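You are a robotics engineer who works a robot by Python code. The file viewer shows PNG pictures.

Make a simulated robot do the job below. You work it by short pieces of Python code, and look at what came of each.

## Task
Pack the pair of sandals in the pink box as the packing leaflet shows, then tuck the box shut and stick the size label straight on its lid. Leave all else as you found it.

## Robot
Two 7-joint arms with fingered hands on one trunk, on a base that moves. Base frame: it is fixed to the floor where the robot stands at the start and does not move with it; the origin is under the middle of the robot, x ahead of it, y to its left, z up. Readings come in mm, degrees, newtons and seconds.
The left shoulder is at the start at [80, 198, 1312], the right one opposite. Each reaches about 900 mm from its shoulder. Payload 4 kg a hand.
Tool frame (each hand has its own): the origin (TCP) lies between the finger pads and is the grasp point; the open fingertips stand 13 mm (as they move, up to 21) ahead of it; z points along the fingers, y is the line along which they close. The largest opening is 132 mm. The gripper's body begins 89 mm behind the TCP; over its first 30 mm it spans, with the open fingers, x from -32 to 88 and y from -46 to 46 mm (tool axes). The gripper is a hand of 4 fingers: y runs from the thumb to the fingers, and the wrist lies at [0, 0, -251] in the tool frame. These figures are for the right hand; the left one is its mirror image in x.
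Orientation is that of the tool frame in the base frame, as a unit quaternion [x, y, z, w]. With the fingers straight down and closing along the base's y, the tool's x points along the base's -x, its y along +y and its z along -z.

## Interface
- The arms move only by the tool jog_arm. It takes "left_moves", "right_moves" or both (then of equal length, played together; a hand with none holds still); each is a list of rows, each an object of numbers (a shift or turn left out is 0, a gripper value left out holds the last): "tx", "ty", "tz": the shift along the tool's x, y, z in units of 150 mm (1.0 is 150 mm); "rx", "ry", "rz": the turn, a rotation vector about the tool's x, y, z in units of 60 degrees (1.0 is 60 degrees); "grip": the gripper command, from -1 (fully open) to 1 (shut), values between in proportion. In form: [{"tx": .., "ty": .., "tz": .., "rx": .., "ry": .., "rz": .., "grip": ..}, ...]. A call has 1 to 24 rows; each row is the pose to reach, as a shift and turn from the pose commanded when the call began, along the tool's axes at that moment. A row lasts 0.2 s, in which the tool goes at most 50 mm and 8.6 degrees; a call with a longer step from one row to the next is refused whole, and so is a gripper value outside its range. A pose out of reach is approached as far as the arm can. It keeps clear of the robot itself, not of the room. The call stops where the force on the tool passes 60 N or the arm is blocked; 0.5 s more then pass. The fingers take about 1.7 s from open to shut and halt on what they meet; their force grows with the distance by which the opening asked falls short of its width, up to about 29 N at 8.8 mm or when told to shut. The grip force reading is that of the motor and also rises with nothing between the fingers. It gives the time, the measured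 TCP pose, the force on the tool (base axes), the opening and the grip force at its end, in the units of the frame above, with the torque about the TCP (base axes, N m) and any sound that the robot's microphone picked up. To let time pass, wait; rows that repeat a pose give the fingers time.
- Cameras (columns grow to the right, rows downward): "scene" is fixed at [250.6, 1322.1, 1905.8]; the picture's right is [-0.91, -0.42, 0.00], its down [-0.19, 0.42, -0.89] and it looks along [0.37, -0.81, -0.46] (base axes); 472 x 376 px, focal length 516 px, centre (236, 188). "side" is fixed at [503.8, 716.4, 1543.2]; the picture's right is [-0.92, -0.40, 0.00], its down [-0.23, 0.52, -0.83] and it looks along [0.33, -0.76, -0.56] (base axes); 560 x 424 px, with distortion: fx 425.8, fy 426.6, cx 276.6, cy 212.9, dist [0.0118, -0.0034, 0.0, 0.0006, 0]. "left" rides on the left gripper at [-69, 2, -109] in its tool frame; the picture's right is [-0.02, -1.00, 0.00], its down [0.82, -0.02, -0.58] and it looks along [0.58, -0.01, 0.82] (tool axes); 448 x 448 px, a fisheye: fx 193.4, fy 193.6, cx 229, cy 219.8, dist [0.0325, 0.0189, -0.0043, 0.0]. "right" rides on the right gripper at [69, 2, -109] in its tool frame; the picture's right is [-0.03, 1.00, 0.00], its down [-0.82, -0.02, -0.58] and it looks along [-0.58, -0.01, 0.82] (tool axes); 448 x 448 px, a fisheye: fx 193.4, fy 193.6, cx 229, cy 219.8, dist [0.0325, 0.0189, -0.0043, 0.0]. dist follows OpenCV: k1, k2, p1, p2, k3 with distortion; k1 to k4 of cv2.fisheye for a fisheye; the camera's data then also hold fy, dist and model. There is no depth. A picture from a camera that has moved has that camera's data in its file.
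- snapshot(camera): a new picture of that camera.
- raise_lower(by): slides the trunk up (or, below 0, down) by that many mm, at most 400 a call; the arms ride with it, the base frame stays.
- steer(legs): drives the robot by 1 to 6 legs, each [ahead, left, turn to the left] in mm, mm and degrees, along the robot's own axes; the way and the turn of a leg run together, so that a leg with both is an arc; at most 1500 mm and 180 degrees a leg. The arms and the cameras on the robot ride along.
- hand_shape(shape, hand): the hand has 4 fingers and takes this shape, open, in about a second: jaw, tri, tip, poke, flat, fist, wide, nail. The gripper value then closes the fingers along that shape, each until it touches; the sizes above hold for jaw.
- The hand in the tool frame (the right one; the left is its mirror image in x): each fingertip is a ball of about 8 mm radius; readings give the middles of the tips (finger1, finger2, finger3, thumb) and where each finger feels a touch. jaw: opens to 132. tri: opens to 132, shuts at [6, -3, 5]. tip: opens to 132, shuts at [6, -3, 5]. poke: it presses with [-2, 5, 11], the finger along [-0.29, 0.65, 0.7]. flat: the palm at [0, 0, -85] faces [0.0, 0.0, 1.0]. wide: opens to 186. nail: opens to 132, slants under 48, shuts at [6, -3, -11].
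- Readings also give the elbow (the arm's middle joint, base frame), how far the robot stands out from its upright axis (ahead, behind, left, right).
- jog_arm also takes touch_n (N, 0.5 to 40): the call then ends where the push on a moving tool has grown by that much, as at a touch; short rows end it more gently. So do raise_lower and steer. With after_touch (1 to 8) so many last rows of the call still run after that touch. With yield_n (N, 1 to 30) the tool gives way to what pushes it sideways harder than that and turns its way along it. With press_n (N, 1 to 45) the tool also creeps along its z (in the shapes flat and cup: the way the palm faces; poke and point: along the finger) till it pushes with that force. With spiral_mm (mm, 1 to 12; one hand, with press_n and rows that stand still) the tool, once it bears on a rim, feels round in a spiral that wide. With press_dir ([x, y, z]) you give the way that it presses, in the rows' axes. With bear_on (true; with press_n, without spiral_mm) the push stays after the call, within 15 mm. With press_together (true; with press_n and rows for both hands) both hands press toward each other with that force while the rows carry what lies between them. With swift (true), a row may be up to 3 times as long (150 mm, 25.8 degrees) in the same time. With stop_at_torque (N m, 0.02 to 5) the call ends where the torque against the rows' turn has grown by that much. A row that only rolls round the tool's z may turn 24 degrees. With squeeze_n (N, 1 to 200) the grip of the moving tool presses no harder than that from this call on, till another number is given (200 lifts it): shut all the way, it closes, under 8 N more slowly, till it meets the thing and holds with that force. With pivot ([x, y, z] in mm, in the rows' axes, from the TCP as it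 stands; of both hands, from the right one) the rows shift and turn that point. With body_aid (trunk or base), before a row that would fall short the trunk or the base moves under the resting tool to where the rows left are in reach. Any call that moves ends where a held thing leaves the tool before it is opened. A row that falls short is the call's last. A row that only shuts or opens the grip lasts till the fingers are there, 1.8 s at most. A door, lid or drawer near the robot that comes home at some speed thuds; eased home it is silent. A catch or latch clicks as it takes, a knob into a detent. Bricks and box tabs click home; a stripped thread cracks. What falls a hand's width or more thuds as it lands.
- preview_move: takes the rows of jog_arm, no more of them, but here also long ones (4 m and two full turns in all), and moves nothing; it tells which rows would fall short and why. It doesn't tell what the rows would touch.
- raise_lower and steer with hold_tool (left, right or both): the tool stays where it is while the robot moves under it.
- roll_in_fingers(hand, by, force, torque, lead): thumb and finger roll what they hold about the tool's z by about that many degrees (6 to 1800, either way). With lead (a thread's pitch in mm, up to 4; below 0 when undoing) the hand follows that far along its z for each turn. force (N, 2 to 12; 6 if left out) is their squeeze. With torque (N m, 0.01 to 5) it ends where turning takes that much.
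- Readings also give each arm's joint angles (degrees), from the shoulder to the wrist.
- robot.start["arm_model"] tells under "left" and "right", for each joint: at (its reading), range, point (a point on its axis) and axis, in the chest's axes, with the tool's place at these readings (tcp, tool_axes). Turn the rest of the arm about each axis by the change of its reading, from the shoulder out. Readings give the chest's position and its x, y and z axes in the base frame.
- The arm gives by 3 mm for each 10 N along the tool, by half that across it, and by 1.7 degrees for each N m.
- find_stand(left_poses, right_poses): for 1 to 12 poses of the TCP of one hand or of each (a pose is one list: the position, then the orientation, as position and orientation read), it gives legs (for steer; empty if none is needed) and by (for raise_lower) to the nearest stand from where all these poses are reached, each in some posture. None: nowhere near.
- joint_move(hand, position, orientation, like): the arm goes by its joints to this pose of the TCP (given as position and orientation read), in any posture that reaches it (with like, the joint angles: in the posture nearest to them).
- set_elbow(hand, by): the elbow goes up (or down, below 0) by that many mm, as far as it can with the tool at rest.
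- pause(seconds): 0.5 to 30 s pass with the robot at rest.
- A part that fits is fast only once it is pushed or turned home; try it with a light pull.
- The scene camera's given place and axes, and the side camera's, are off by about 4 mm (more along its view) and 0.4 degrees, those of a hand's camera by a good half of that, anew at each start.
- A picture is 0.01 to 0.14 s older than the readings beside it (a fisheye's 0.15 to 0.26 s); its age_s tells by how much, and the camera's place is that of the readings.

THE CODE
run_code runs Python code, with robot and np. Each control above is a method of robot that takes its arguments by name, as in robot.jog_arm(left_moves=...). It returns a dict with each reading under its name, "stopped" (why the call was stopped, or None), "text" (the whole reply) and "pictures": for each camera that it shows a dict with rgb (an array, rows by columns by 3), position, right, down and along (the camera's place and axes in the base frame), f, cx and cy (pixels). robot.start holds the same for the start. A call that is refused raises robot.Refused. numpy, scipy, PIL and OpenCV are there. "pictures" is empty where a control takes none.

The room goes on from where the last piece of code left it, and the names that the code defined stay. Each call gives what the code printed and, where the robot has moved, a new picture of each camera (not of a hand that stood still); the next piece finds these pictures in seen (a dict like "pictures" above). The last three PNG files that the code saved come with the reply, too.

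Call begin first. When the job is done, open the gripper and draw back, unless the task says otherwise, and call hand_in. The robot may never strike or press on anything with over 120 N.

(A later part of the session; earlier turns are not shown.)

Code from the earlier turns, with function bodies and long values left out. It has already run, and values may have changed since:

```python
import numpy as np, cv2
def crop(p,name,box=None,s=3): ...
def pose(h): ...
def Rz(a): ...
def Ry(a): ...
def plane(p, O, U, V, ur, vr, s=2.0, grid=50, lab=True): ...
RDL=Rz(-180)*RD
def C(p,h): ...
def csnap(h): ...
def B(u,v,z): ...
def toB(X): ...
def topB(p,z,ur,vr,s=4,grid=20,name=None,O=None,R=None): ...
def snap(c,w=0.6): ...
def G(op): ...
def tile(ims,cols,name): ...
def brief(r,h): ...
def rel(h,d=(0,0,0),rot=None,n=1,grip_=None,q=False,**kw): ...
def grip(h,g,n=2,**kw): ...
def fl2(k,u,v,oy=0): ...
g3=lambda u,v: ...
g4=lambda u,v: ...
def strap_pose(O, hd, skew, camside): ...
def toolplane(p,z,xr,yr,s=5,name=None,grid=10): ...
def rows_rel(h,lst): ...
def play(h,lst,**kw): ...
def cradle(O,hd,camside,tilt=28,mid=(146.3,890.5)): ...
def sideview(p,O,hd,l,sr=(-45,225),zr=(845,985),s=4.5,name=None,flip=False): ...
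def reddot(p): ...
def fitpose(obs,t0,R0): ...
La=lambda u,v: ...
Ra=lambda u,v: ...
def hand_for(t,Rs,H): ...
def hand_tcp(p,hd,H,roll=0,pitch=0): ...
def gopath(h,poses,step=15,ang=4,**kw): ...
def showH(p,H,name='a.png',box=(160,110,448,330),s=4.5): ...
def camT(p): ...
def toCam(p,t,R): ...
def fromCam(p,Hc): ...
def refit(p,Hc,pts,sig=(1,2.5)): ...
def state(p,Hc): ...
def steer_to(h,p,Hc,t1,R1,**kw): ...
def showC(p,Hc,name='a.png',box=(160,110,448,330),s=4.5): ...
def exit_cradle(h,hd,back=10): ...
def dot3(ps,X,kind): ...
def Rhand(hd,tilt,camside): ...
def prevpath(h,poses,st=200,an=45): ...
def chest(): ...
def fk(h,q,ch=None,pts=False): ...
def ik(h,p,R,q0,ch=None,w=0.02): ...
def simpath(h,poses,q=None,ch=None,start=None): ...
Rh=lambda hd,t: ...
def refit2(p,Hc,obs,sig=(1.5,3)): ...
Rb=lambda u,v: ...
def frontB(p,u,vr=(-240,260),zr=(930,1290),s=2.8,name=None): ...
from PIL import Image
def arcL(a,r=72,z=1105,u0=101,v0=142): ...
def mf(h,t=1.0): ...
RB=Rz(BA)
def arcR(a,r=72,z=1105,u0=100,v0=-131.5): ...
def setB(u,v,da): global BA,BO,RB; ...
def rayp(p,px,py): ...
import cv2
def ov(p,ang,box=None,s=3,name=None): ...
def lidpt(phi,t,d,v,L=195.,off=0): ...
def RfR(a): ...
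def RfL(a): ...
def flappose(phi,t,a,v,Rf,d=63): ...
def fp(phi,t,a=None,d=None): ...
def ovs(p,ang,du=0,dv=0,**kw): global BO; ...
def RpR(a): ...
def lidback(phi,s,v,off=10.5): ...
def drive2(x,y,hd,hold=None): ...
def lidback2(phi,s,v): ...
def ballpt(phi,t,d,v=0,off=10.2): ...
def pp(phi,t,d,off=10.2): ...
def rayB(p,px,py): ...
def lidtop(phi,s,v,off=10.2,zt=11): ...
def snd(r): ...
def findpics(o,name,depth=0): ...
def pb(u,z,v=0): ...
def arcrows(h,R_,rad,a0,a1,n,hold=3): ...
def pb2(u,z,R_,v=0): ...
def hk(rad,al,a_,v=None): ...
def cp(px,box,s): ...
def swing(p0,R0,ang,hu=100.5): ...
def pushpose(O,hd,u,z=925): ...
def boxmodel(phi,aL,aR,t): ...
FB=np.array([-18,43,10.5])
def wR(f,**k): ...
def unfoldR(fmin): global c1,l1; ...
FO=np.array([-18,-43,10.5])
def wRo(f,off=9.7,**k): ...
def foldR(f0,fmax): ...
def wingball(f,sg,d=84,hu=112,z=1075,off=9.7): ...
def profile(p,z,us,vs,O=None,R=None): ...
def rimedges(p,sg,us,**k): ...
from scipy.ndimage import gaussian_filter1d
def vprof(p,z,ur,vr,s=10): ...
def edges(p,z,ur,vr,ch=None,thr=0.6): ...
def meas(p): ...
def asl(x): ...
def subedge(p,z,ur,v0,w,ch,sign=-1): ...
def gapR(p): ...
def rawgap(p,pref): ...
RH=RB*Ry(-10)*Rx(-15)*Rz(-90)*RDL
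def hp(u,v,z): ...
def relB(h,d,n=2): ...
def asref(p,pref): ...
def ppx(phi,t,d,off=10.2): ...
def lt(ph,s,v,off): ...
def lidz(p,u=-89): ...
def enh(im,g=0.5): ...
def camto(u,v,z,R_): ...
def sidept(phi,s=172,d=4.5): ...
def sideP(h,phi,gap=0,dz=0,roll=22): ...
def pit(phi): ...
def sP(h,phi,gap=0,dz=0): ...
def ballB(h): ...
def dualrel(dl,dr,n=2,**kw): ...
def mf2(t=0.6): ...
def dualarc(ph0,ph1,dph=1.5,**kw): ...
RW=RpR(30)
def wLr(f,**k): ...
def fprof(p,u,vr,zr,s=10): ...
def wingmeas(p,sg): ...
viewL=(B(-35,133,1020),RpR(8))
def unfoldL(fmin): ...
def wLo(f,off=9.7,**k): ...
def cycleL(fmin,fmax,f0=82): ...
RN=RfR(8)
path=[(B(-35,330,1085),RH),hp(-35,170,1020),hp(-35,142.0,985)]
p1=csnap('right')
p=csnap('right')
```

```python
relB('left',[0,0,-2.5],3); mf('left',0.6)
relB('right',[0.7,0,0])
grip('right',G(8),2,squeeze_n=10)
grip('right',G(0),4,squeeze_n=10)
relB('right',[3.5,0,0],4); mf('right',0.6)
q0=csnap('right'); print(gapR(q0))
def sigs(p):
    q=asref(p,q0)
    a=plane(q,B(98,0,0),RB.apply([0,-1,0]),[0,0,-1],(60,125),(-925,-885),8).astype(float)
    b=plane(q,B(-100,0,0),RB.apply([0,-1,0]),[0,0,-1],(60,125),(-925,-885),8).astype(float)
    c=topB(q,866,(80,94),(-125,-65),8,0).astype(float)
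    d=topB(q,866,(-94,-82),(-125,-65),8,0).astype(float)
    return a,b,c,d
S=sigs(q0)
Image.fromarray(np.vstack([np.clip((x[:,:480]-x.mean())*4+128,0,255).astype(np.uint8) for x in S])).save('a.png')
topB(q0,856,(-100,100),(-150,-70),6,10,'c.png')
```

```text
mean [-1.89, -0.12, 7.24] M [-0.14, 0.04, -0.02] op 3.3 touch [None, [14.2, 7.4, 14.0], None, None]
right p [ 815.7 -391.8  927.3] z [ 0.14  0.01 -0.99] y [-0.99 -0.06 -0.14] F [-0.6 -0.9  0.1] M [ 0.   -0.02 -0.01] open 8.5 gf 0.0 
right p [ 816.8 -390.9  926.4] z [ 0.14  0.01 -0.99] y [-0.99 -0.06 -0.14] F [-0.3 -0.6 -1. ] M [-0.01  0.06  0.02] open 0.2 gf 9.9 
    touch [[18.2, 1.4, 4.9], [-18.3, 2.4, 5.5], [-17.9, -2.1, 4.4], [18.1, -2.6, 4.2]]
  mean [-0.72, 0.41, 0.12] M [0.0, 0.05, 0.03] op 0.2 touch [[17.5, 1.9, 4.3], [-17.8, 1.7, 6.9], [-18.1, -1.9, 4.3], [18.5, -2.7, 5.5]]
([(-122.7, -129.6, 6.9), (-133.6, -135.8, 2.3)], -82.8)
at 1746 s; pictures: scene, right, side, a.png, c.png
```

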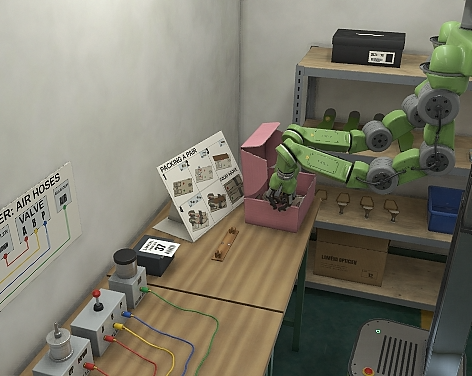

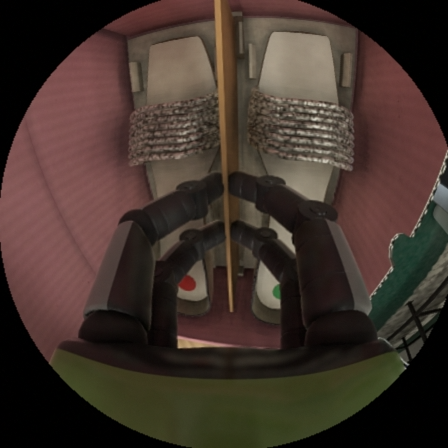

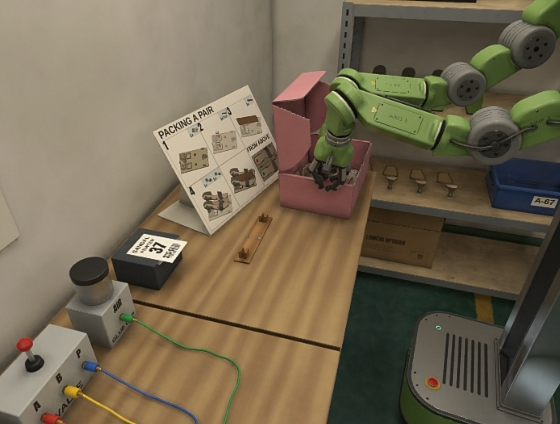

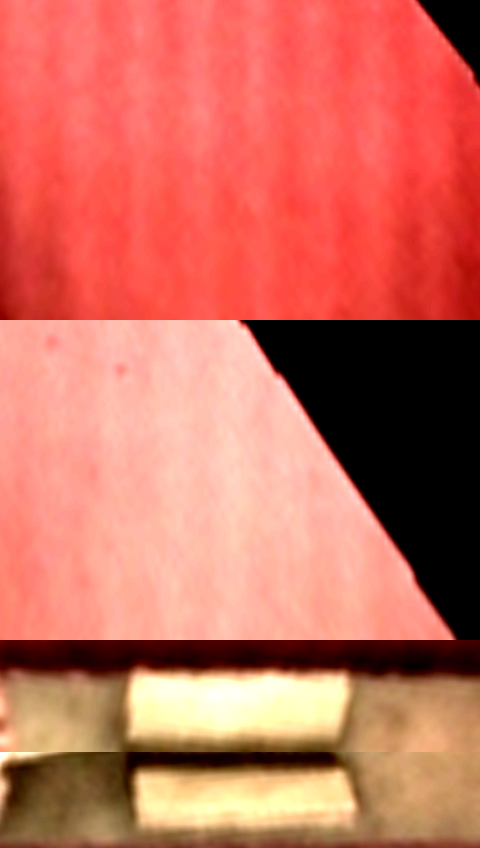

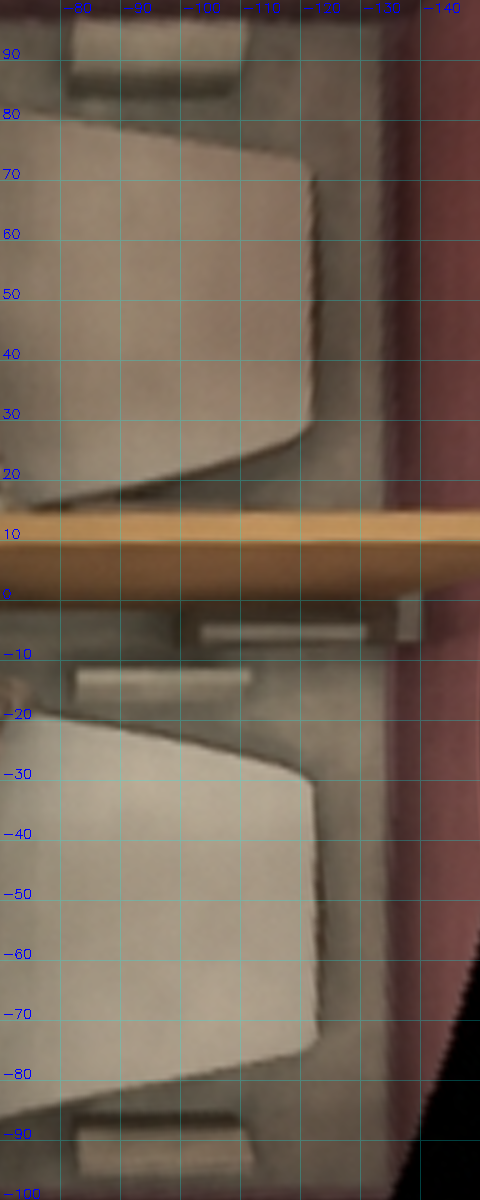

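```python
def feats(p):
    q=asref(p,q0)
    a=plane(q,B(98,0,0),RB.apply([0,-1,0]),[0,0,-1],(64,109),(-920,-885),8).astype(float).mean((0,2))
    vs=-(64+(np.arange(len(a))+.5)/8)
    a=a-gaussian_filter1d(a,30); w=np.hanning(len(a))
    return vs,a*w,q
vs,a,_=feats(q0)
pers=np.arange(6,10,0.02); PER=pers[np.argmax([abs((a*np.exp(2j*np.pi*vs/P)).sum()) for P in pers])]; print('period',PER)
def track(p):
    vs,a,q=feats(p); ph=np.angle((a*np.exp(2j*np.pi*vs/PER)).sum())/(2*np.pi)*PER
    g=[]
    for ur in ((85,91),(-91,-86)):
        v_,pr_=vprof(q,866,ur,(-124,-68)); d=gaussian_filter1d(pr_[:,1],4,order=1)
        g.append((v_[np.argmax(d)]+v_[np.argmin(d)])/2)
    return ph,g[0],g[1]
T0=track(q0); Tprev=[T0[0]]
def relpos(p):
    t=track(p); ph=t[0]+PER*np.round((Tprev[0]-t[0])/PER); Tprev[0]=ph
    db=ph-T0[0]; return round(t[1]-T0[1]-db,2),round(t[2]-T0[2]-db,2),round(db,2)
LOG=[]
def stepv(dv):
    relB('right',[0,dv,0]); r=robot.pause(seconds=0.6); F=RB.inv().apply(r['right_mean force']); FL=RB.inv().apply(r['left_mean force'])
    p=C(snap('right',0),'right'); rp=relpos(p); LOG.append((rp,F,p)); print(rp,'F',F.round(1),'FL',FL.round(1),gapR(asref(p,q0))[0][1]); return F,rp
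for k in range(9):
    F,rp=stepv(-0.8)
    if abs(F[1])>5.5: break
```

```text
period 7.379999999999971
(np.float64(0.05), np.float64(-0.1), np.float64(0.7)) F [-0.7  0.3 -0. ] FL [-0.   0.4  8. ] (-132.8, -135.1, 2.2)
(np.float64(0.11), np.float64(0.06), np.float64(1.24)) F [-0.9  0.3  0.4] FL [-0.   0.7  8.1] (-132.3, -134.7, 2.3)
(np.float64(0.12), np.float64(0.12), np.float64(1.93)) F [-0.6  0.6 -0. ] FL [0.5 0.8 7.1] (-131.6, -133.8, 2.3)
(np.float64(-0.06), np.float64(-0.11), np.float64(2.36)) F [-1.2  1.8  0.3] FL [-0.3 -0.3  8. ] (-131.2, -133.3, 2.1)
(np.float64(-0.71), np.float64(-0.66), np.float64(3.01)) F [-0.8  2.2  1.2] FL [ 0.9 -0.1  6.3] (-131.3, -133.1, 1.7)
(np.float64(-0.66), np.float64(-0.56), np.float64(2.96)) F [-0.7  2.2  1.3] FL [-0.6  0.4  7.6] (-131.3, -133.1, 1.7)
(np.float64(-1.92), np.float64(-1.72), np.float64(4.22)) F [-0.7  3.   1.4] FL [0.2 0.  6.6] (-131.3, -137.8, 6.4)
(np.float64(-2.41), np.float64(-2.06), np.float64(4.66)) F [-0.7  2.9  0.8] FL [-0.6 -0.2  6.9] (-131.3, -137.2, 5.9)
(np.float64(-2.55), np.float64(-2.0), np.float64(4.75)) F [-0.5  3.7  1.7] FL [-0.5 -0.3  7.4] (-131.3, -137.3, 6.0)
at 1758 s; pictures: scene, right, side
```

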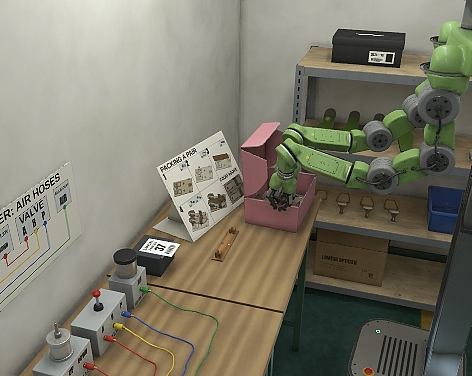

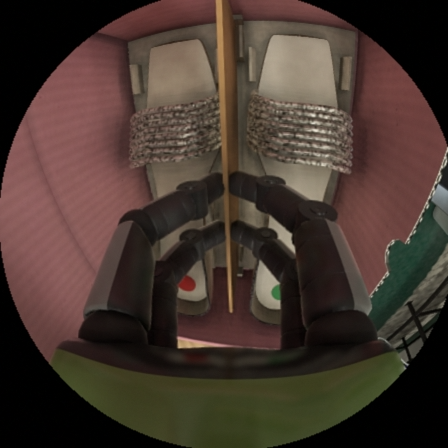

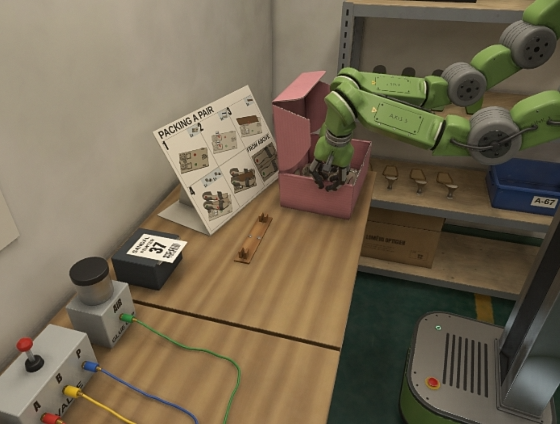

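```python
for k in range(4):
    F,rp=stepv(-0.8)
    if abs(F[1])>5.5: break
print('--- back')
relB('right',[0,2.5,0]); 
for k in range(6):
    F,rp=stepv(1.5)
    if F[1]<-1.5: break
```

```text
(np.float64(-3.61), np.float64(-2.81), np.float64(5.91)) F [-0.7  4.   1.4] FL [-0.4 -0.6  7.4] (-131.2, -138.1, 6.9)
(np.float64(-3.6), np.float64(-2.85), np.float64(5.9)) F [-0.1  4.2  1.2] FL [-0.6 -0.3  8.1] (-131.2, -138.1, 6.9)
(np.float64(-3.93), np.float64(-3.28), np.float64(6.58)) F [-0.3  5.   1.5] FL [-0.6 -0.9  6.8] (-130.8, -137.8, 6.9)
(np.float64(-4.09), np.float64(-3.14), np.float64(6.44)) F [-0.5  5.5  1.7] FL [-0.6 -0.6  6.4] (-131.1, -137.9, 6.9)
--- back
(np.float64(-3.96), np.float64(-2.91), np.float64(5.41)) F [-0.6 -0.3  0.3] FL [0.1 1.1 5.8] (-132.1, -138.9, 6.9)
(np.float64(-4.02), np.float64(-2.97), np.float64(3.37)) F [-0.8 -0.4 -0. ] FL [-0.   0.9  5.7] (-122.5, -129.4, 6.9)
(np.float64(-4.32), np.float64(-3.37), np.float64(2.42)) F [-1.1 -0.6  0.5] FL [-0.   0.6  5.6] (-123.5, -130.4, 6.9)
(np.float64(-4.11), np.float64(-3.06), np.float64(1.76)) F [-0.7 -0.5 -0.3] FL [-0.2  1.1  5.7] (-124.0, -130.9, 6.9)
(np.float64(-3.33), np.float64(-2.38), np.float64(0.63)) F [-0.6 -2.5  1. ] FL [0.1 1.4 5.7] (-124.5, -131.3, 6.9)
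at 1771 s; pictures: scene, right, side
```

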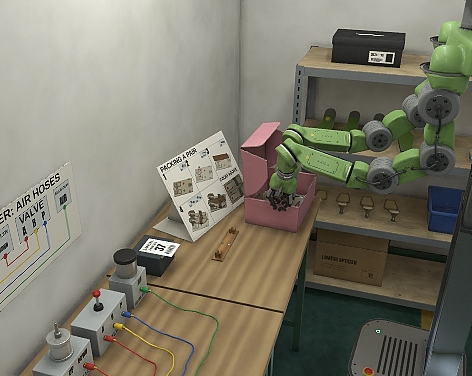

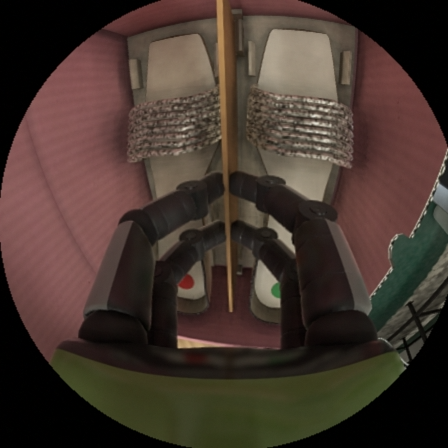

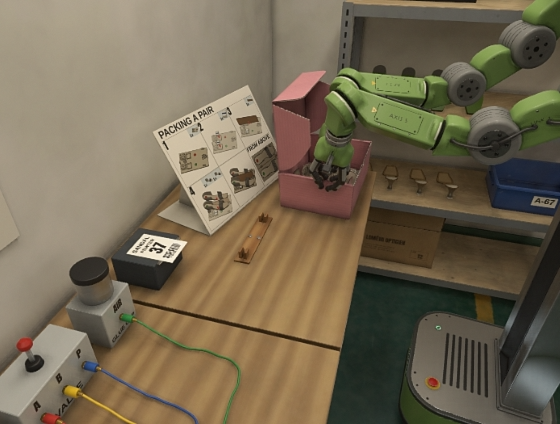

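```python
relB('left',[0,0,-1.2]); 
for k in range(18):
    F,rp=stepv(0.9)
    if abs(F[1])>5.8: break
```

```text
(np.float64(-2.76), np.float64(-1.86), np.float64(0.06)) F [-0.6 -3.1  1.2] FL [0.  1.6 6.5] (-124.5, -131.3, 6.9)
(np.float64(-1.68), np.float64(-0.38), np.float64(-1.52)) F [-0.6 -3.1  0.4] FL [-0.3  1.3  6.5] (-124.8, -128.8, 4.0)
(np.float64(-0.82), np.float64(0.33), np.float64(-2.28)) F [-0.5 -3.   0.6] FL [0.8 1.1 5.6] (-124.7, -128.9, 4.3)
(np.float64(0.18), np.float64(1.13), np.float64(-3.08)) F [-0.2 -2.9  1. ] FL [0.2 1.2 6.9] (-124.7, -131.4, 6.8)
(np.float64(1.31), np.float64(2.21), np.float64(-4.21)) F [-0.7 -2.9  0.8] FL [0.  1.4 7. ] (-124.7, -128.7, 4.0)
(np.float64(2.09), np.float64(3.19), np.float64(-5.19)) F [-0.3 -2.5 -0. ] FL [0.4 1.8 7.1] (-124.7, -128.8, 4.2)
(np.float64(2.22), np.float64(3.07), np.float64(-5.27)) F [-0.6 -4.5  1.2] FL [-0.3  2.3  6.6] (-124.8, -129.1, 4.3)
(np.float64(3.45), np.float64(4.05), np.float64(-6.55)) F [-0.7 -4.3  0.6] FL [0.6 1.9 6.1] (-124.8, -128.9, 4.2)
(np.float64(3.47), np.float64(4.12), np.float64(-6.57)) F [-0.4 -4.3  1.1] FL [-1.   2.3  7.4] (-124.7, -128.8, 4.2)
(np.float64(3.6), np.float64(4.2), np.float64(-6.8)) F [-0.2 -5.9  1.6] FL [0.3 2.1 6.6] (-124.8, -129.2, 4.4)
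at 1786 s; pictures: scene, right, side
```

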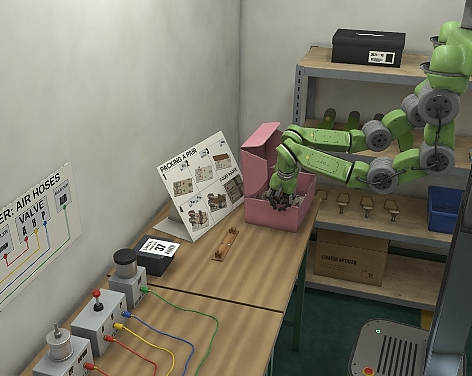

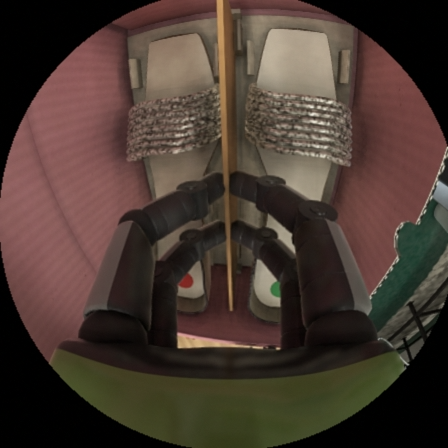

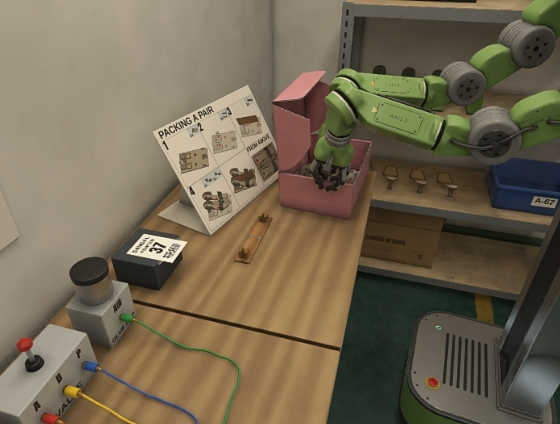

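```python
idx=[0,4,7,12,17,18,19,20,21,22,23,24,27]
print(len(LOG))
ims=[]
for i in idx:
    if i<len(LOG):
        rp,F,p=LOG[i]; db=rp[2]
        im=topB(asref(p,q0),856,(-75,-35),(-143+db,-123+db),5,0).copy()
        cv2.putText(im,'%.1f'%((rp[0]+rp[1])/2),(2,14),0,.5,(0,255,255),1); ims.append(enh(im,0.6))
        vs,pr_=vprof(asref(p,q0),856,(-70,-35),(-143+db,-127+db))
        print('%5.1f'%((rp[0]+rp[1])/2),np.round(pr_[::6,2]).astype(int))
print(np.round(vs[::6]-db,1))
tile(ims,len(ims),'a.png')
```

```text
28
 -0.0 [79 81 83 84 86 87 88 88 88 87 86 81 68 56 50 44 41 42 44 46 49 52 56 58
 59 59 60]
 -0.7 [73 74 76 78 80 81 82 83 83 82 80 79 75 63 48 39 37 40 41 43 47 51 54 55
 56 58 60]
 -2.2 [66 67 68 69 70 72 73 74 74 74 74 74 73 71 69 60 45 38 38 40 44 47 50 52
 53 55 57]
 -3.6 [48 57 60 61 62 63 64 66 67 68 68 68 69 67 66 65 63 54 41 35 36 38 41 44
 47 49 51]
 -2.9 [56 62 64 65 66 68 69 70 70 70 70 70 69 68 66 64 53 40 35 36 39 43 46 49
 50 51 52]
 -2.3 [64 66 67 68 70 71 72 73 73 73 73 72 72 70 68 58 42 35 36 39 42 45 48 50
 51 52 54]
 -1.0 [74 76 77 79 80 81 82 82 82 82 80 79 74 58 41 36 38 40 42 45 48 51 54 55
 56 57 59]
 -0.2 [82 84 86 87 88 89 90 90 89 88 86 76 62 54 47 42 42 44 46 48 51 55 58 59
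 59 60 62]
  0.7 [83 85 86 87 88 89 89 89 88 85 72 58 55 56 51 43 41 43 45 48 51 54 56 58
 58 59 59]
  1.8 [81 83 84 85 85 85 85 83 73 58 53 55 58 59 54 43 40 41 44 47 48 50 52 54
 54 54 52]
  2.6 [90 92 92 92 92 91 83 67 59 60 63 65 65 61 51 44 44 47 50 51 53 55 57 57
 56 53 50]
  2.6 [90 91 92 92 92 91 86 70 59 60 63 65 66 65 57 46 44 46 49 51 52 54 56 57
 56 53 50]
  3.9 [88 88 87 86 75 61 57 60 63 64 63 63 63 55 44 41 43 46 48 50 51 51 49 47
 44 41 39]
[-127.1 -127.7 -128.2 -128.8 -129.4 -130.  -130.6 -131.2 -131.8 -132.4
 -133.  -133.6 -134.2 -134.8 -135.4 -136.  -136.6 -137.2 -137.8 -138.4
 -139.  -139.6 -140.2 -140.8 -141.4 -142.  -142.6]
at 1786 s; pictures: a.png
```

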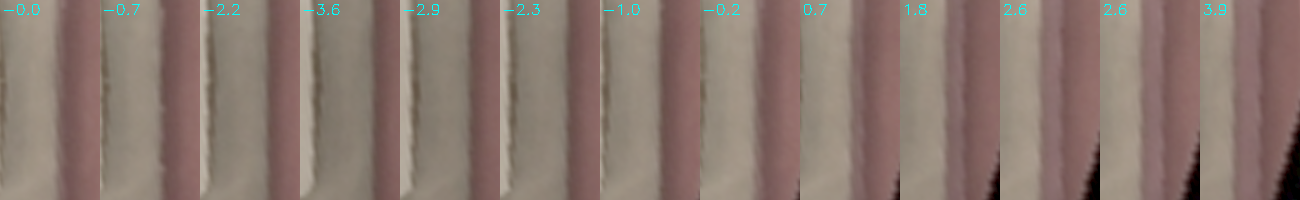

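```python
relB('right',[0,-2.5,0]); 
for k in range(4):
    F,rp=stepv(-1.5)
    if F[1]>1.5: break
for k in range(14):
    pos=(rp[0]+rp[1])/2
    if pos<-1.9: break
    F,rp=stepv(-1.0 if pos>-0.8 else -0.6)
    if abs(F[1])>4.6: break
```

```text
(np.float64(3.08), np.float64(3.63), np.float64(-5.83)) F [-0.2 -0.4  0.1] FL [-0.   1.2  7.5] (-124.8, -128.8, 4.0)
(np.float64(3.0), np.float64(3.5), np.float64(-4.6)) F [-0.5  0.2 -0.1] FL [-0.3  0.9  7.5] (-123.5, -128.2, 4.7)
(np.float64(3.13), np.float64(3.68), np.float64(-3.03)) F [-0.5 -0.4  0.1] FL [-0.5  1.4  7.8] (-133.6, -138.9, 5.4)
(np.float64(3.48), np.float64(3.93), np.float64(-1.43)) F [-0.3  0.7  0.2] FL [-0.3  0.7  8. ] (-131.7, -136.9, 5.3)
(np.float64(3.39), np.float64(3.89), np.float64(-1.34)) F [-0.8  1.6  0.8] FL [-0.4  0.7  7.9] (-131.7, -136.9, 5.3)
(np.float64(2.8), np.float64(3.3), np.float64(-0.75)) F [-0.7  2.3  1. ] FL [0.1 0.3 7.4] (-131.7, -136.3, 4.7)
(np.float64(1.89), np.float64(2.39), np.float64(0.21)) F [-0.3  2.8  0.8] FL [-0.2  0.5  7.6] (-131.6, -135.4, 3.9)
(np.float64(1.07), np.float64(1.57), np.float64(1.13)) F [-0.4  3.   0.7] FL [-0.2  0.9  7.6] (-131.3, -134.4, 3.1)
(np.float64(0.62), np.float64(1.17), np.float64(1.58)) F [-0.8  2.8  1.1] FL [-0.2  0.5  7.6] (-131.3, -134.1, 2.7)
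(np.float64(-0.87), np.float64(-0.37), np.float64(3.07)) F [-0.4  2.8  0.7] FL [-0.4  0.6  7.7] (-131.4, -133.1, 1.6)
(np.float64(-2.22), np.float64(-1.72), np.float64(4.42)) F [-0.1  2.9  0.9] FL [-0.3  0.8  7.4] (-131.6, -137.8, 6.2)
at 1802 s; pictures: scene, right, side
```

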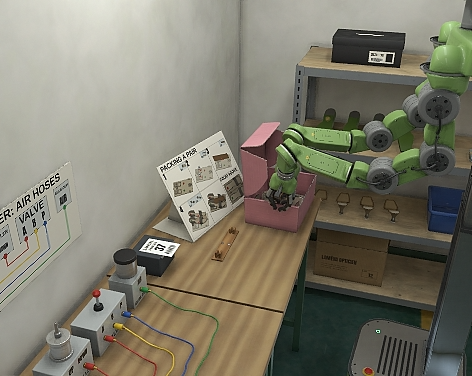

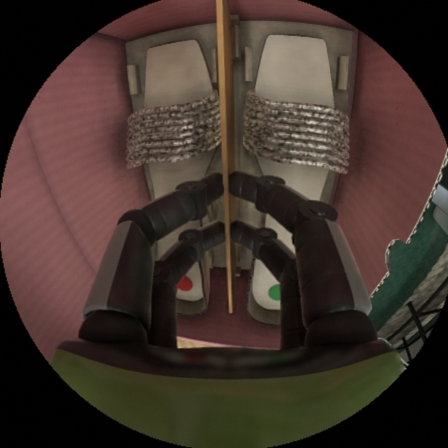

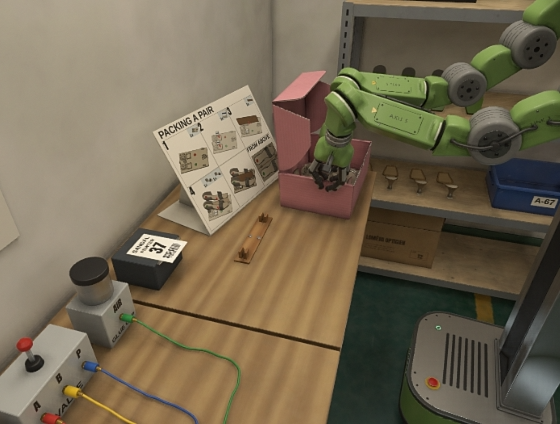

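```python
F,rp=stepv(2.2); F,rp=stepv(1.8)
for k in range(5):
    app=(rp[0]+rp[1])/2+rp[2]; print('  app',round(app,2))
    if F[1]<-1.0 or app<-2.1: break
    F,rp=stepv(0.7)
grip('right',G(6),2); grip('right',G(20),3)
p=csnap('right'); print(relpos(p))
```

```text
(np.float64(-1.91), np.float64(-1.66), np.float64(3.71)) F [-0.3 -0.2  0.2] FL [0.2 1.1 7.2] (-132.1, -138.8, 6.7)
(np.float64(-1.89), np.float64(-1.59), np.float64(1.84)) F [-0.4 -0.1 -0. ] FL [-0.1  1.   7.7] (-122.5, -129.3, 6.9)
  app 0.1
(np.float64(-2.06), np.float64(-1.56), np.float64(0.76)) F [-0.1  0.1  0.2] FL [-0.1  0.6  7.8] (-123.2, -130.2, 6.9)
  app -1.05
(np.float64(-1.92), np.float64(-1.37), np.float64(0.17)) F [-0.2 -0.3 -0. ] FL [-0.1  1.1  7.7] (-123.5, -130.4, 6.9)
  app -1.48
(np.float64(-1.97), np.float64(-1.47), np.float64(-0.28)) F [-0.2 -0.2 -0.1] FL [-0.4  1.4  7.6] (-124.2, -131.1, 6.9)
  app -2.0
(np.float64(-1.72), np.float64(-1.22), np.float64(-0.83)) F [-0.3 -1.9  0.5] FL [0.2 1.4 7.5] (-124.5, -131.3, 6.9)
  app -2.3
right p [ 819.9 -390.9  926.8] z [ 0.14  0.01 -0.99] y [-0.99 -0.06 -0.14] F [-0.4  0.1  0.4] M [ 0.   -0.01  0.02] open 4.3 gf 0.0 
right p [ 819.9 -391.   926.8] z [ 0.14  0.01 -0.99] y [-0.99 -0.06 -0.14] F [-0.2  0.4 -0.4] M [ 0.01 -0.04 -0.04] open 19.5 gf 0.0 
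(np.float64(-1.93), np.float64(-2.08), np.float64(-1.67))
at 1814 s; pictures: scene, right, side
```

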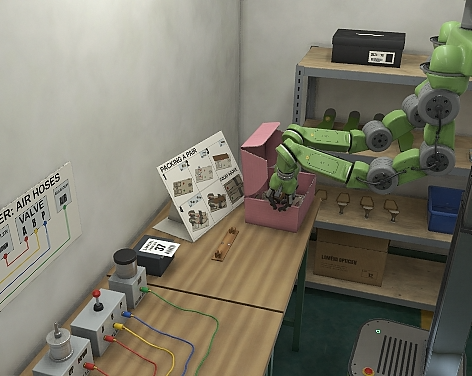

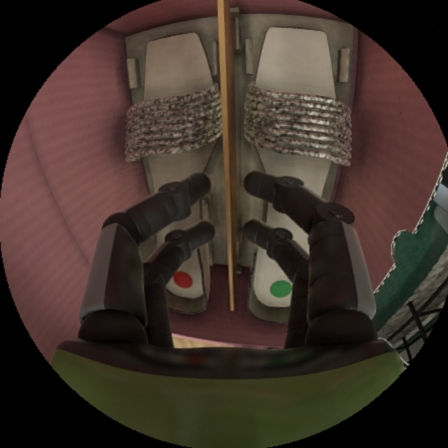

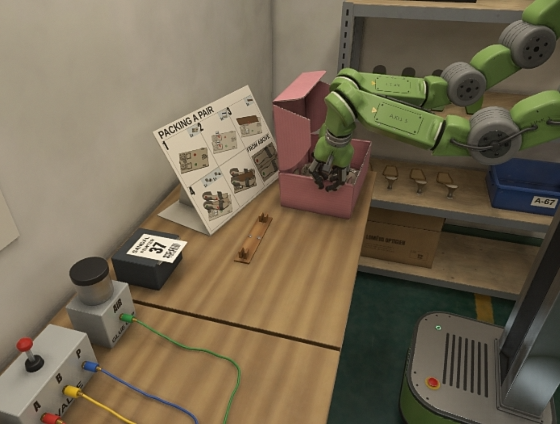

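```python
gopath('right',[(B(-3,3,960),RN),(B(-22,0,1021),RN)],step=12)
gopath('left',[hp(-35,143,985),hp(-40,170,1030),(B(-35,330,1085),RH),(B(-26,480,1100),RB*Ry(-10)*Rz(-40)*RDL)],step=18,ang=6)
viewR2=(B(-35,-136,1020),RpR(8))
gopath('right',[(B(-30,-20,1025),RpR(10)),viewR2],step=20,ang=6,grip=G(40))
p=csnap('right'); print(wingmeas(p,-1))
def wRi(f,**k):
    k.setdefault('hu',117.5); return (wingball(f,-1,**k)-RW.apply(FB),RW)
def wRx(f,off=9.7,**k):
    k.setdefault('hu',117.5); return (wingball(f,-1,off=-off,**k)-RW.apply(FO),RW)
prevpath('right',[wRx(87,d=135,off=22),wRx(87,off=22),wRx(127)])
topB(p,872,(-90,30),(-160,-110),10,10,'a.png')
```

```text
right p [ 799.2 -394.  1019.5] z [ 0.14  0.01 -0.99] y [-0.99 -0.06 -0.14] F [ 0.1 -0.3  0.2] M [ 0.    0.   -0.01] open 19.5 gf 0.0 
left p [ 762.8   83.4 1099.4] z [ 0.18  0.02 -0.98] y [-0.58 -0.81 -0.12] F [0.4 0.6 1.3] M [-0.02  0.    0.  ] open 3.6 gf 0.0 
right p [ 796.6 -532.  1019.7] z [ 0.14  0.02 -0.99] y [-0.08  1.    0.01] F [ 1.  -0.4 -0.8] M [-0.02  0.   -0.01] open 39.7 gf 0.0 
(-143.7, -138.7, 5.0, np.float64(-134.7))
[1, 2, 3] every row is in reach
at 1827 s; pictures: scene, right, left, side, a.png
```

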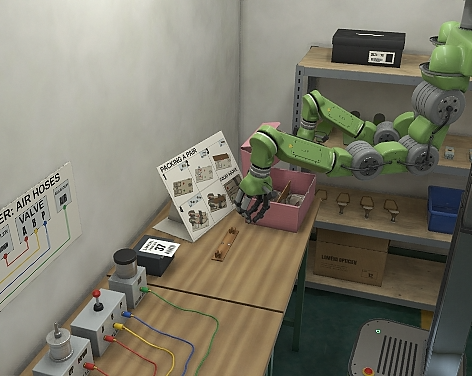

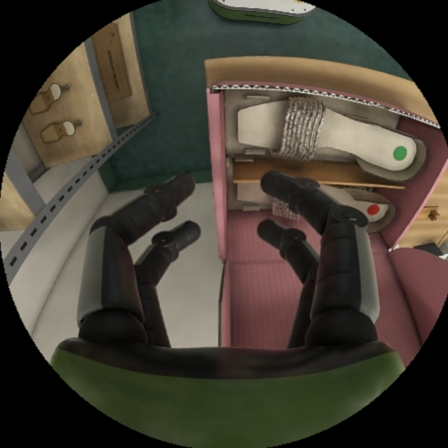

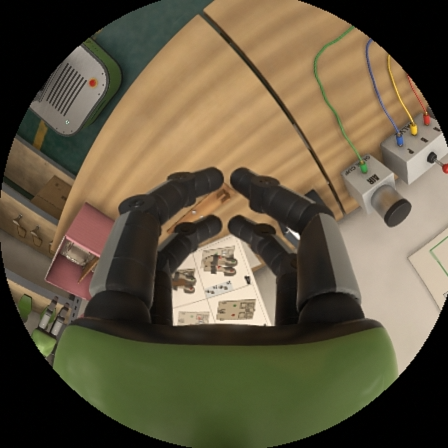

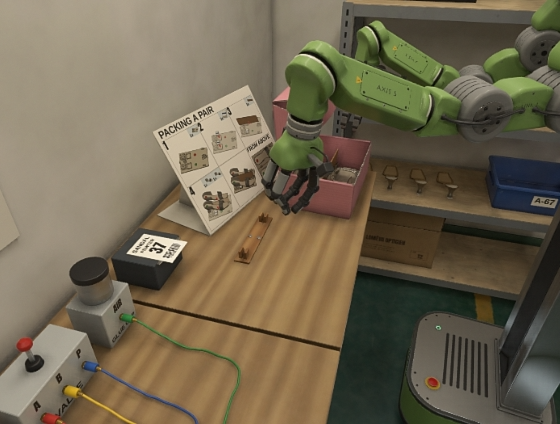

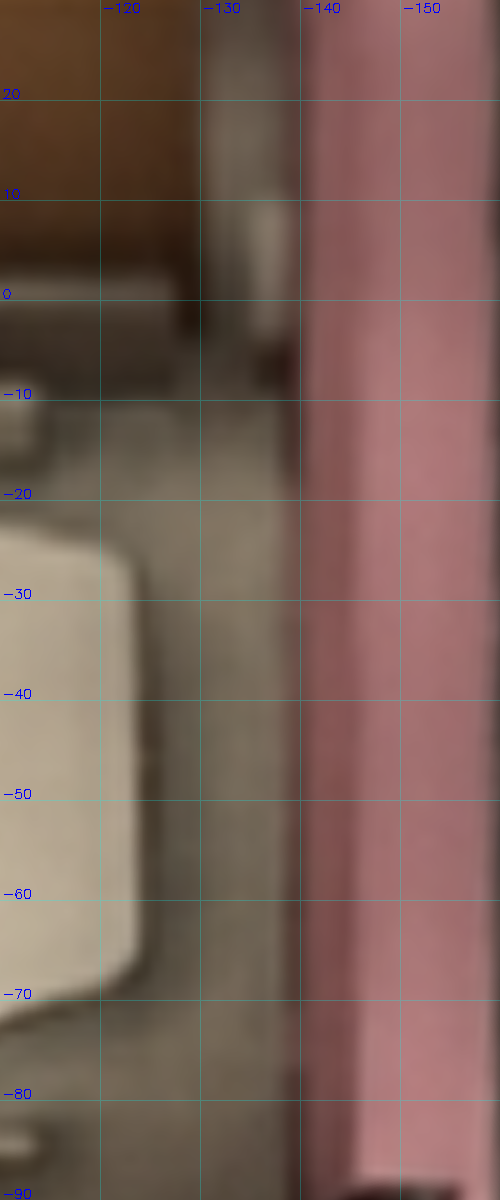

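```python
def wingR(p):
    vs,a=fprof(p,17,(-156,-108),(1072,1084)); d=gaussian_filter1d(a[:,1],3,order=1)
    return round(float(vs[np.argmax(d)]),1)
gopath('right',[wRx(87,d=135,off=24)],step=12,ang=5,grip=G(70))
gopath('right',[wRx(87,off=24)],step=8,touch_n=3)
fmax=124
gopath('right',[wRx(f) for f in list(np.arange(87,fmax-2,4))+[fmax-2]],step=5,touch_n=4)
gopath('right',[wRx(fmax-1),wRx(fmax)],step=1)
mf('right',0.6); pR,RR=pose('right'); print(toB(pR+RR.apply(FO)).round(1),toB(wingball(fmax,-1,hu=117.5,off=-9.7)).round(1))
gopath('right',[wRx(f) for f in np.arange(fmax-4,87,-4)]+[wRx(88,off=18),wRx(88,d=135,off=20)],step=6,ang=5)
gopath('right',[viewR2],step=12,ang=5,grip=G(40))
p=csnap('right'); print(wingR(p),wingmeas(p,-1))
frontB(p,17,(-165,-105),(940,1090),6,'a.png')
```

```text
right p [ 790.5 -518.  1074.1] z [ 0.5   0.03 -0.87] y [-0.07  1.   -0.  ] F [-0.1  0.1  0.5] M [-0.03 -0.02  0.01] open 68.9 gf 0.3 
right p [ 842.6 -511.  1074.2] z [ 0.5   0.03 -0.87] y [-0.07  1.   -0.  ] F [0.5 0.3 0.3] M [ 0.   -0.03 -0.01] open 68.9 gf 0.0 
right p [ 845.3 -448.4 1076.3] z [ 0.5   0.04 -0.86] y [-0.07  1.   -0.  ] F [-0.5 -1.8  0.2] M [-0.02 -0.01 -0.06] open 69.5 gf 0.1 
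    touch [None, None, [-20.4, -36.0, 6.2], None]
right p [ 844.9 -442.8 1075.7] z [ 0.5   0.04 -0.87] y [-0.07  1.    0.01] F [-0.3 -1.6 -0.3] M [ 0.02 -0.01 -0.08] open 68.9 gf 0.0 
    touch [None, None, [-22.6, -36.0, 6.4], None]
  mean [0.07, -1.19, -0.17] M [0.0, 0.02, -0.03] op 69.0 touch [None, None, [-22.4, -37.9, 6.4], None]
[  41.7  -94.1 1075.3] [  42.4  -95.6 1075. ]
right p [ 792.  -510.4 1074.8] z [ 0.5   0.04 -0.87] y [-0.07  1.   -0.  ] F [ 0.1 -0.5 -0.2] M [-0.03  0.02  0.01] open 69.3 gf 0.0 
right p [ 794.9 -533.4 1018.6] z [ 0.14  0.01 -0.99] y [-0.07  1.   -0.  ] F [-0.2 -0.3 -0.8] M [ 0.    0.   -0.03] open 39.6 gf 0.0 
-135.9 (-135.9, -137.2, -1.3, np.float64(-133.8))
at 1845 s; pictures: scene, side, a.png
```

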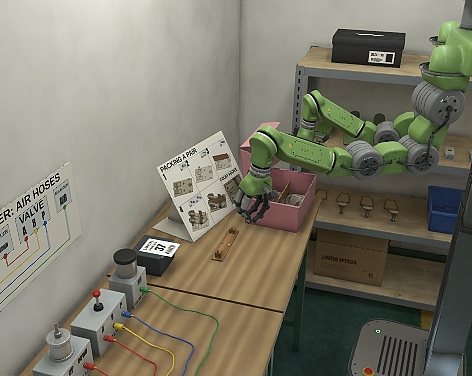

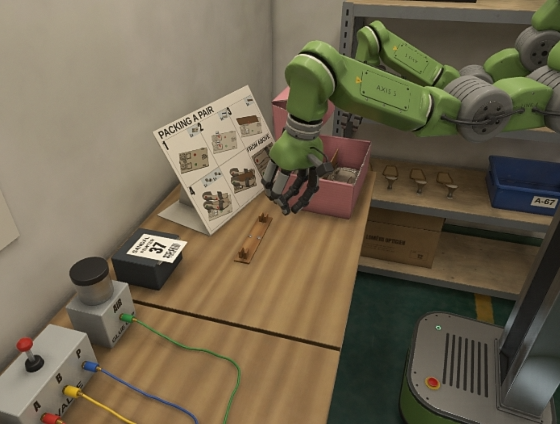

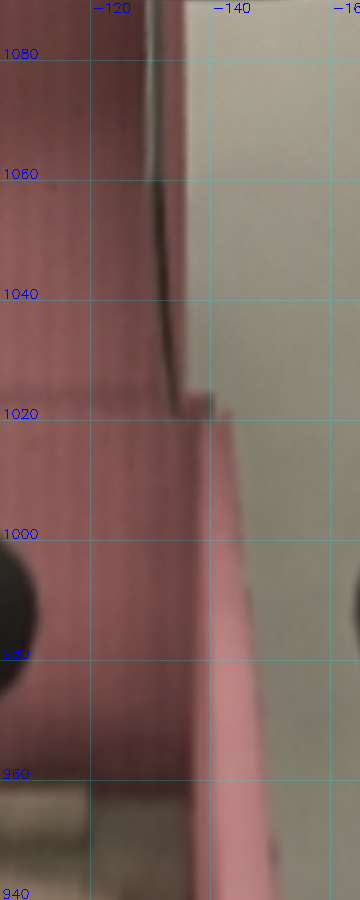

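```python
gopath('right',[wRx(92,d=135,off=24)],step=12,ang=5,grip=G(70))
gopath('right',[wRx(92,off=24)],step=8,touch_n=3)
fmax=128.5
gopath('right',[wRx(f) for f in list(np.arange(92,fmax-2,4))+[fmax-2]],step=5,touch_n=4)
gopath('right',[wRx(fmax-1),wRx(fmax)],step=1)
mf('right',0.6); pR,RR=pose('right'); print(toB(pR+RR.apply(FO)).round(1),toB(wingball(fmax,-1,hu=117.5,off=-9.7)).round(1))
gopath('right',[wRx(f) for f in np.arange(fmax-4,91,-4)]+[wRx(92,off=18),wRx(92,d=135,off=20)],step=6,ang=5)
gopath('right',[viewR2],step=12,ang=5,grip=G(40))
pa=csnap('right')
gopath('right',[wRi(96,d=135,off=26)],step=12,ang=5,grip=G(70))
gopath('right',[wRi(96,off=26)],step=8,touch_n=3)
gopath('right',[wRi(99),wRi(96),wRi(94),wRi(93),wRi(92)],step=1.5)
mf('right',0.6); pR,RR=pose('right'); print(toB(pR+RR.apply(FB)).round(1),toB(wingball(92,-1,hu=117.5)).round(1))
gopath('right',[wRi(96,off=20),wRi(96,d=135,off=24)],step=6)
gopath('right',[viewR2],step=12,ang=5,grip=G(40))
pb_=csnap('right')
tile([frontB(p,17,(-165,-105),(940,1090),6) for p in (pa,pb_)],2,'a.png')
```

```text
right p [ 790.8 -506.5 1076.3] z [ 0.5   0.03 -0.87] y [-0.07  1.   -0.  ] F [0.3 0.2 0.2] M [-0.02  0.   -0.03] open 69.4 gf 0.1 
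right p [ 839.7 -504.3 1074.3] z [ 0.5   0.04 -0.86] y [-0.07  1.    0.  ] F [-0.5  0.  -0.1] M [0.02 0.01 0.01] open 69.4 gf 0.0 
right p [ 847.5 -441.3 1074.8] z [ 0.5   0.03 -0.87] y [-0.07  1.   -0.  ] F [-0.1 -1.5  0.1] M [ 0.05 -0.01 -0.04] open 69.4 gf 0.0 
    touch [None, None, [-21.1, -36.3, 6.8], None]
right p [ 848.3 -438.6 1075.4] z [ 0.5   0.04 -0.87] y [-0.07  1.    0.  ] F [-1.5 -0.8  0.3] M [ 0.05 -0.01 -0.06] open 69.5 gf 0.1 
    touch [None, None, [-22.4, -36.1, 8.0], None]
  mean [-0.21, -1.11, -0.15] M [-0.02, -0.01, -0.01] op 69.4 touch [None, None, [-22.5, -36.6, 7.2], None]
[  45.2  -90.2 1075.1] [  45.7  -89.8 1075. ]
right p [ 789.2 -502.5 1074.8] z [ 0.5   0.03 -0.87] y [-0.07  1.   -0.  ] F [ 0.1  0.5 -0.2] M [0.04 0.01 0.01] open 69.5 gf 0.1 
right p [ 794.6 -529.  1020.5] z [ 0.14  0.01 -0.99] y [-0.07  1.    0.  ] F [-0.6 -0.1 -0.3] M [-0.04  0.01  0.01] open 39.1 gf 0.1 
right p [ 794.9 -533.5 1074.3] z [ 0.5   0.04 -0.87] y [-0.07  1.    0.  ] F [-0.3  0.8  0.3] M [-0.02 -0.01 -0.01] open 69.7 gf 0.1 
right p [ 848.  -535.7 1075.4] z [ 0.5   0.03 -0.87] y [-0.06  1.   -0.  ] F [-0.2  0.7  0.4] M [0.02 0.01 0.  ] open 69.7 gf 0.1 
right p [ 844.8 -557.  1074.7] z [ 0.5   0.03 -0.87] y [-0.07  1.   -0.  ] F [0.3 0.4 0.1] M [ 0.03 -0.02 -0.01] open 69.7 gf 0.1 
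  mean [-0.17, 0.01, 0.49] M [0.01, -0.02, 0.0] op 69.7 touch None
[  33.4 -122.  1074.5] [  33.9 -121.9 1075. ]
right p [ 796.6 -534.2 1075.5] z [ 0.5   0.04 -0.86] y [-0.07  1.   -0.  ] F [0.6 0.1 0.1] M [-0.02  0.04  0.01] open 69.7 gf 0.0 
right p [ 793.9 -530.5 1019.6] z [ 0.14  0.01 -0.99] y [-0.07  1.    0.01] F [-0.2 -0.4 -0.1] M [-0.04  0.02  0.01] open 40.5 gf 0.0
at 1874 s; pictures: scene, side, a.png
```

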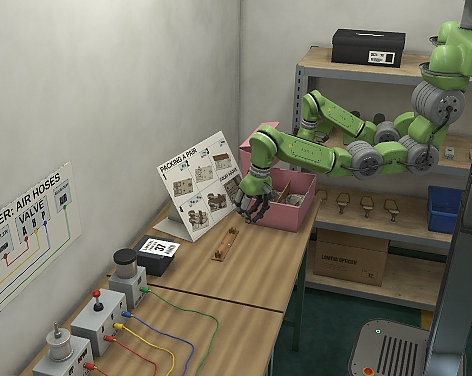

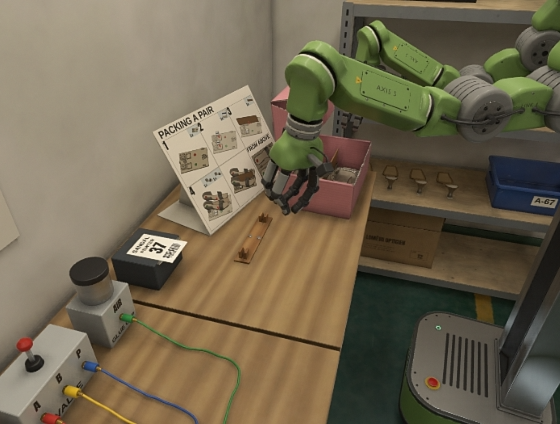

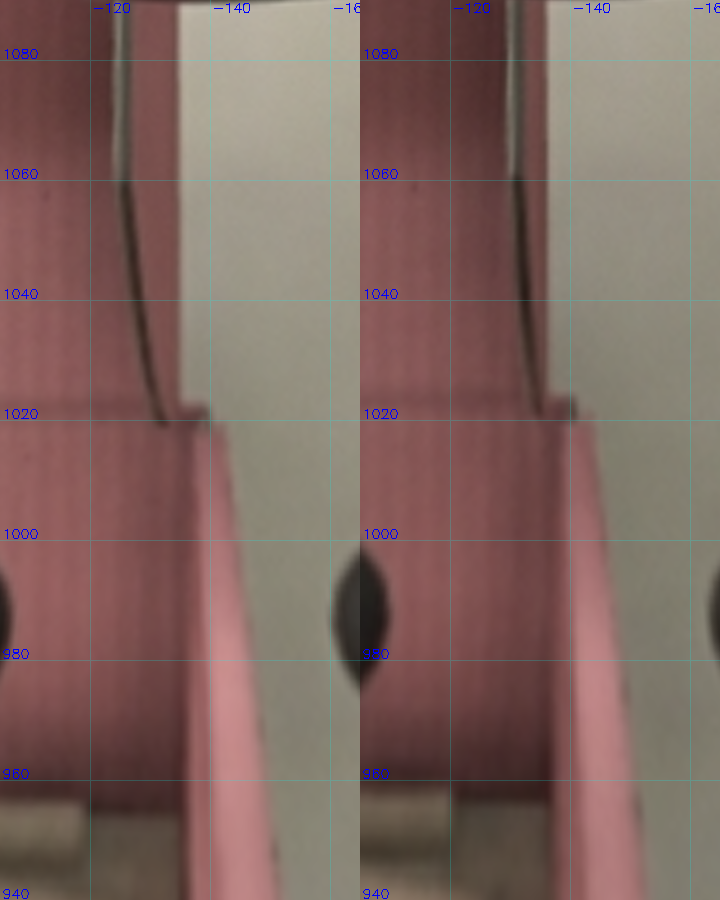

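```python
gopath('right',[wRi(94,d=135,off=24)],step=12,ang=5,grip=G(70))
gopath('right',[wRi(94,off=24)],step=8,touch_n=3)
gopath('right',[wRi(97),wRi(94),wRi(92.5),wRi(91.5),wRi(90.8)],step=1.5)
mf('right',0.6); pR,RR=pose('right'); print(toB(pR+RR.apply(FB)).round(1),toB(wingball(90.8,-1,hu=117.5)).round(1))
gopath('right',[wRi(94,off=20),wRi(94,d=135,off=24)],step=6)
gopath('right',[(B(-35,-139,1020),RpR(8))],step=12,ang=5,grip=G(40))
pb_=csnap('right'); print(toB(pb_['position']).round(1))
gopath('right',[(B(-35,0,1020),RpR(8))],step=20); pc=csnap('right')
gopath('right',[viewL],step=20); pd_=csnap('right'); print(wingmeas(pd_,1))
tile([frontB(pd_,17,(105,165),(940,1090),6),frontB(pb_,17,(-165,-105),(940,1090),6)],2,'a.png')
topB(pc,962,(-120,120),(-165,165),4,20,'b.png')
topB(pc,900,(-120,120),(-165,165),4,20,'c.png')
```

```text
right p [ 793.2 -540.5 1074.9] z [ 0.49  0.03 -0.87] y [-0.07  1.   -0.  ] F [-0.3  0.2  0.1] M [ 0.01 -0.02  0.03] open 68.9 gf 0.0 
right p [ 845.7 -539.9 1077.2] z [ 0.5   0.03 -0.87] y [-0.07  1.   -0.  ] F [-0.8  0.1 -0.7] M [-0.01  0.    0.01] open 68.9 gf 0.1 
right p [ 845.2 -557.9 1074.5] z [ 0.5   0.04 -0.87] y [-0.07  1.    0.  ] F [0.9 0.5 0.1] M [ 0.01  0.   -0.04] open 68.9 gf 0.1 
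  mean [0.12, 0.05, -0.01] M [0.02, 0.03, -0.01] op 68.9 touch None
[  33.8 -123.  1074.5] [  33.6 -123.6 1075. ]
right p [ 794.5 -540.1 1073.9] z [ 0.5   0.03 -0.87] y [-0.07  1.   -0.  ] F [ 0.3 -0.3  0.1] M [ 0.03 -0.02 -0.02] open 68.9 gf 0.0 
right p [ 796.5 -534.3 1021.9] z [ 0.14  0.   -0.99] y [-0.07  1.   -0.01] F [-0.9 -1.1  0. ] M [ 0.01 -0.02  0.  ] open 37.8 gf 0.0 
[-116.4 -133.3 1113.4]
right p [ 784.4 -395.8 1018.3] z [ 0.14  0.01 -0.99] y [-0.07  1.    0.01] F [ 0.3 -0.1 -0.7] M [-0.01 -0.03 -0.02] open 38.2 gf 0.1 
right p [ 777.7 -263.  1021.3] z [ 0.14  0.01 -0.99] y [-0.06  1.   -0.  ] F [ 0.4  0.9 -0.4] M [-0.03  0.    0.  ] open 38.2 gf 0.1 
(139.2, 135.1, 4.1, np.float64(137.0))
at 1892 s; pictures: scene, right, side, a.png, b.png, c.png
```

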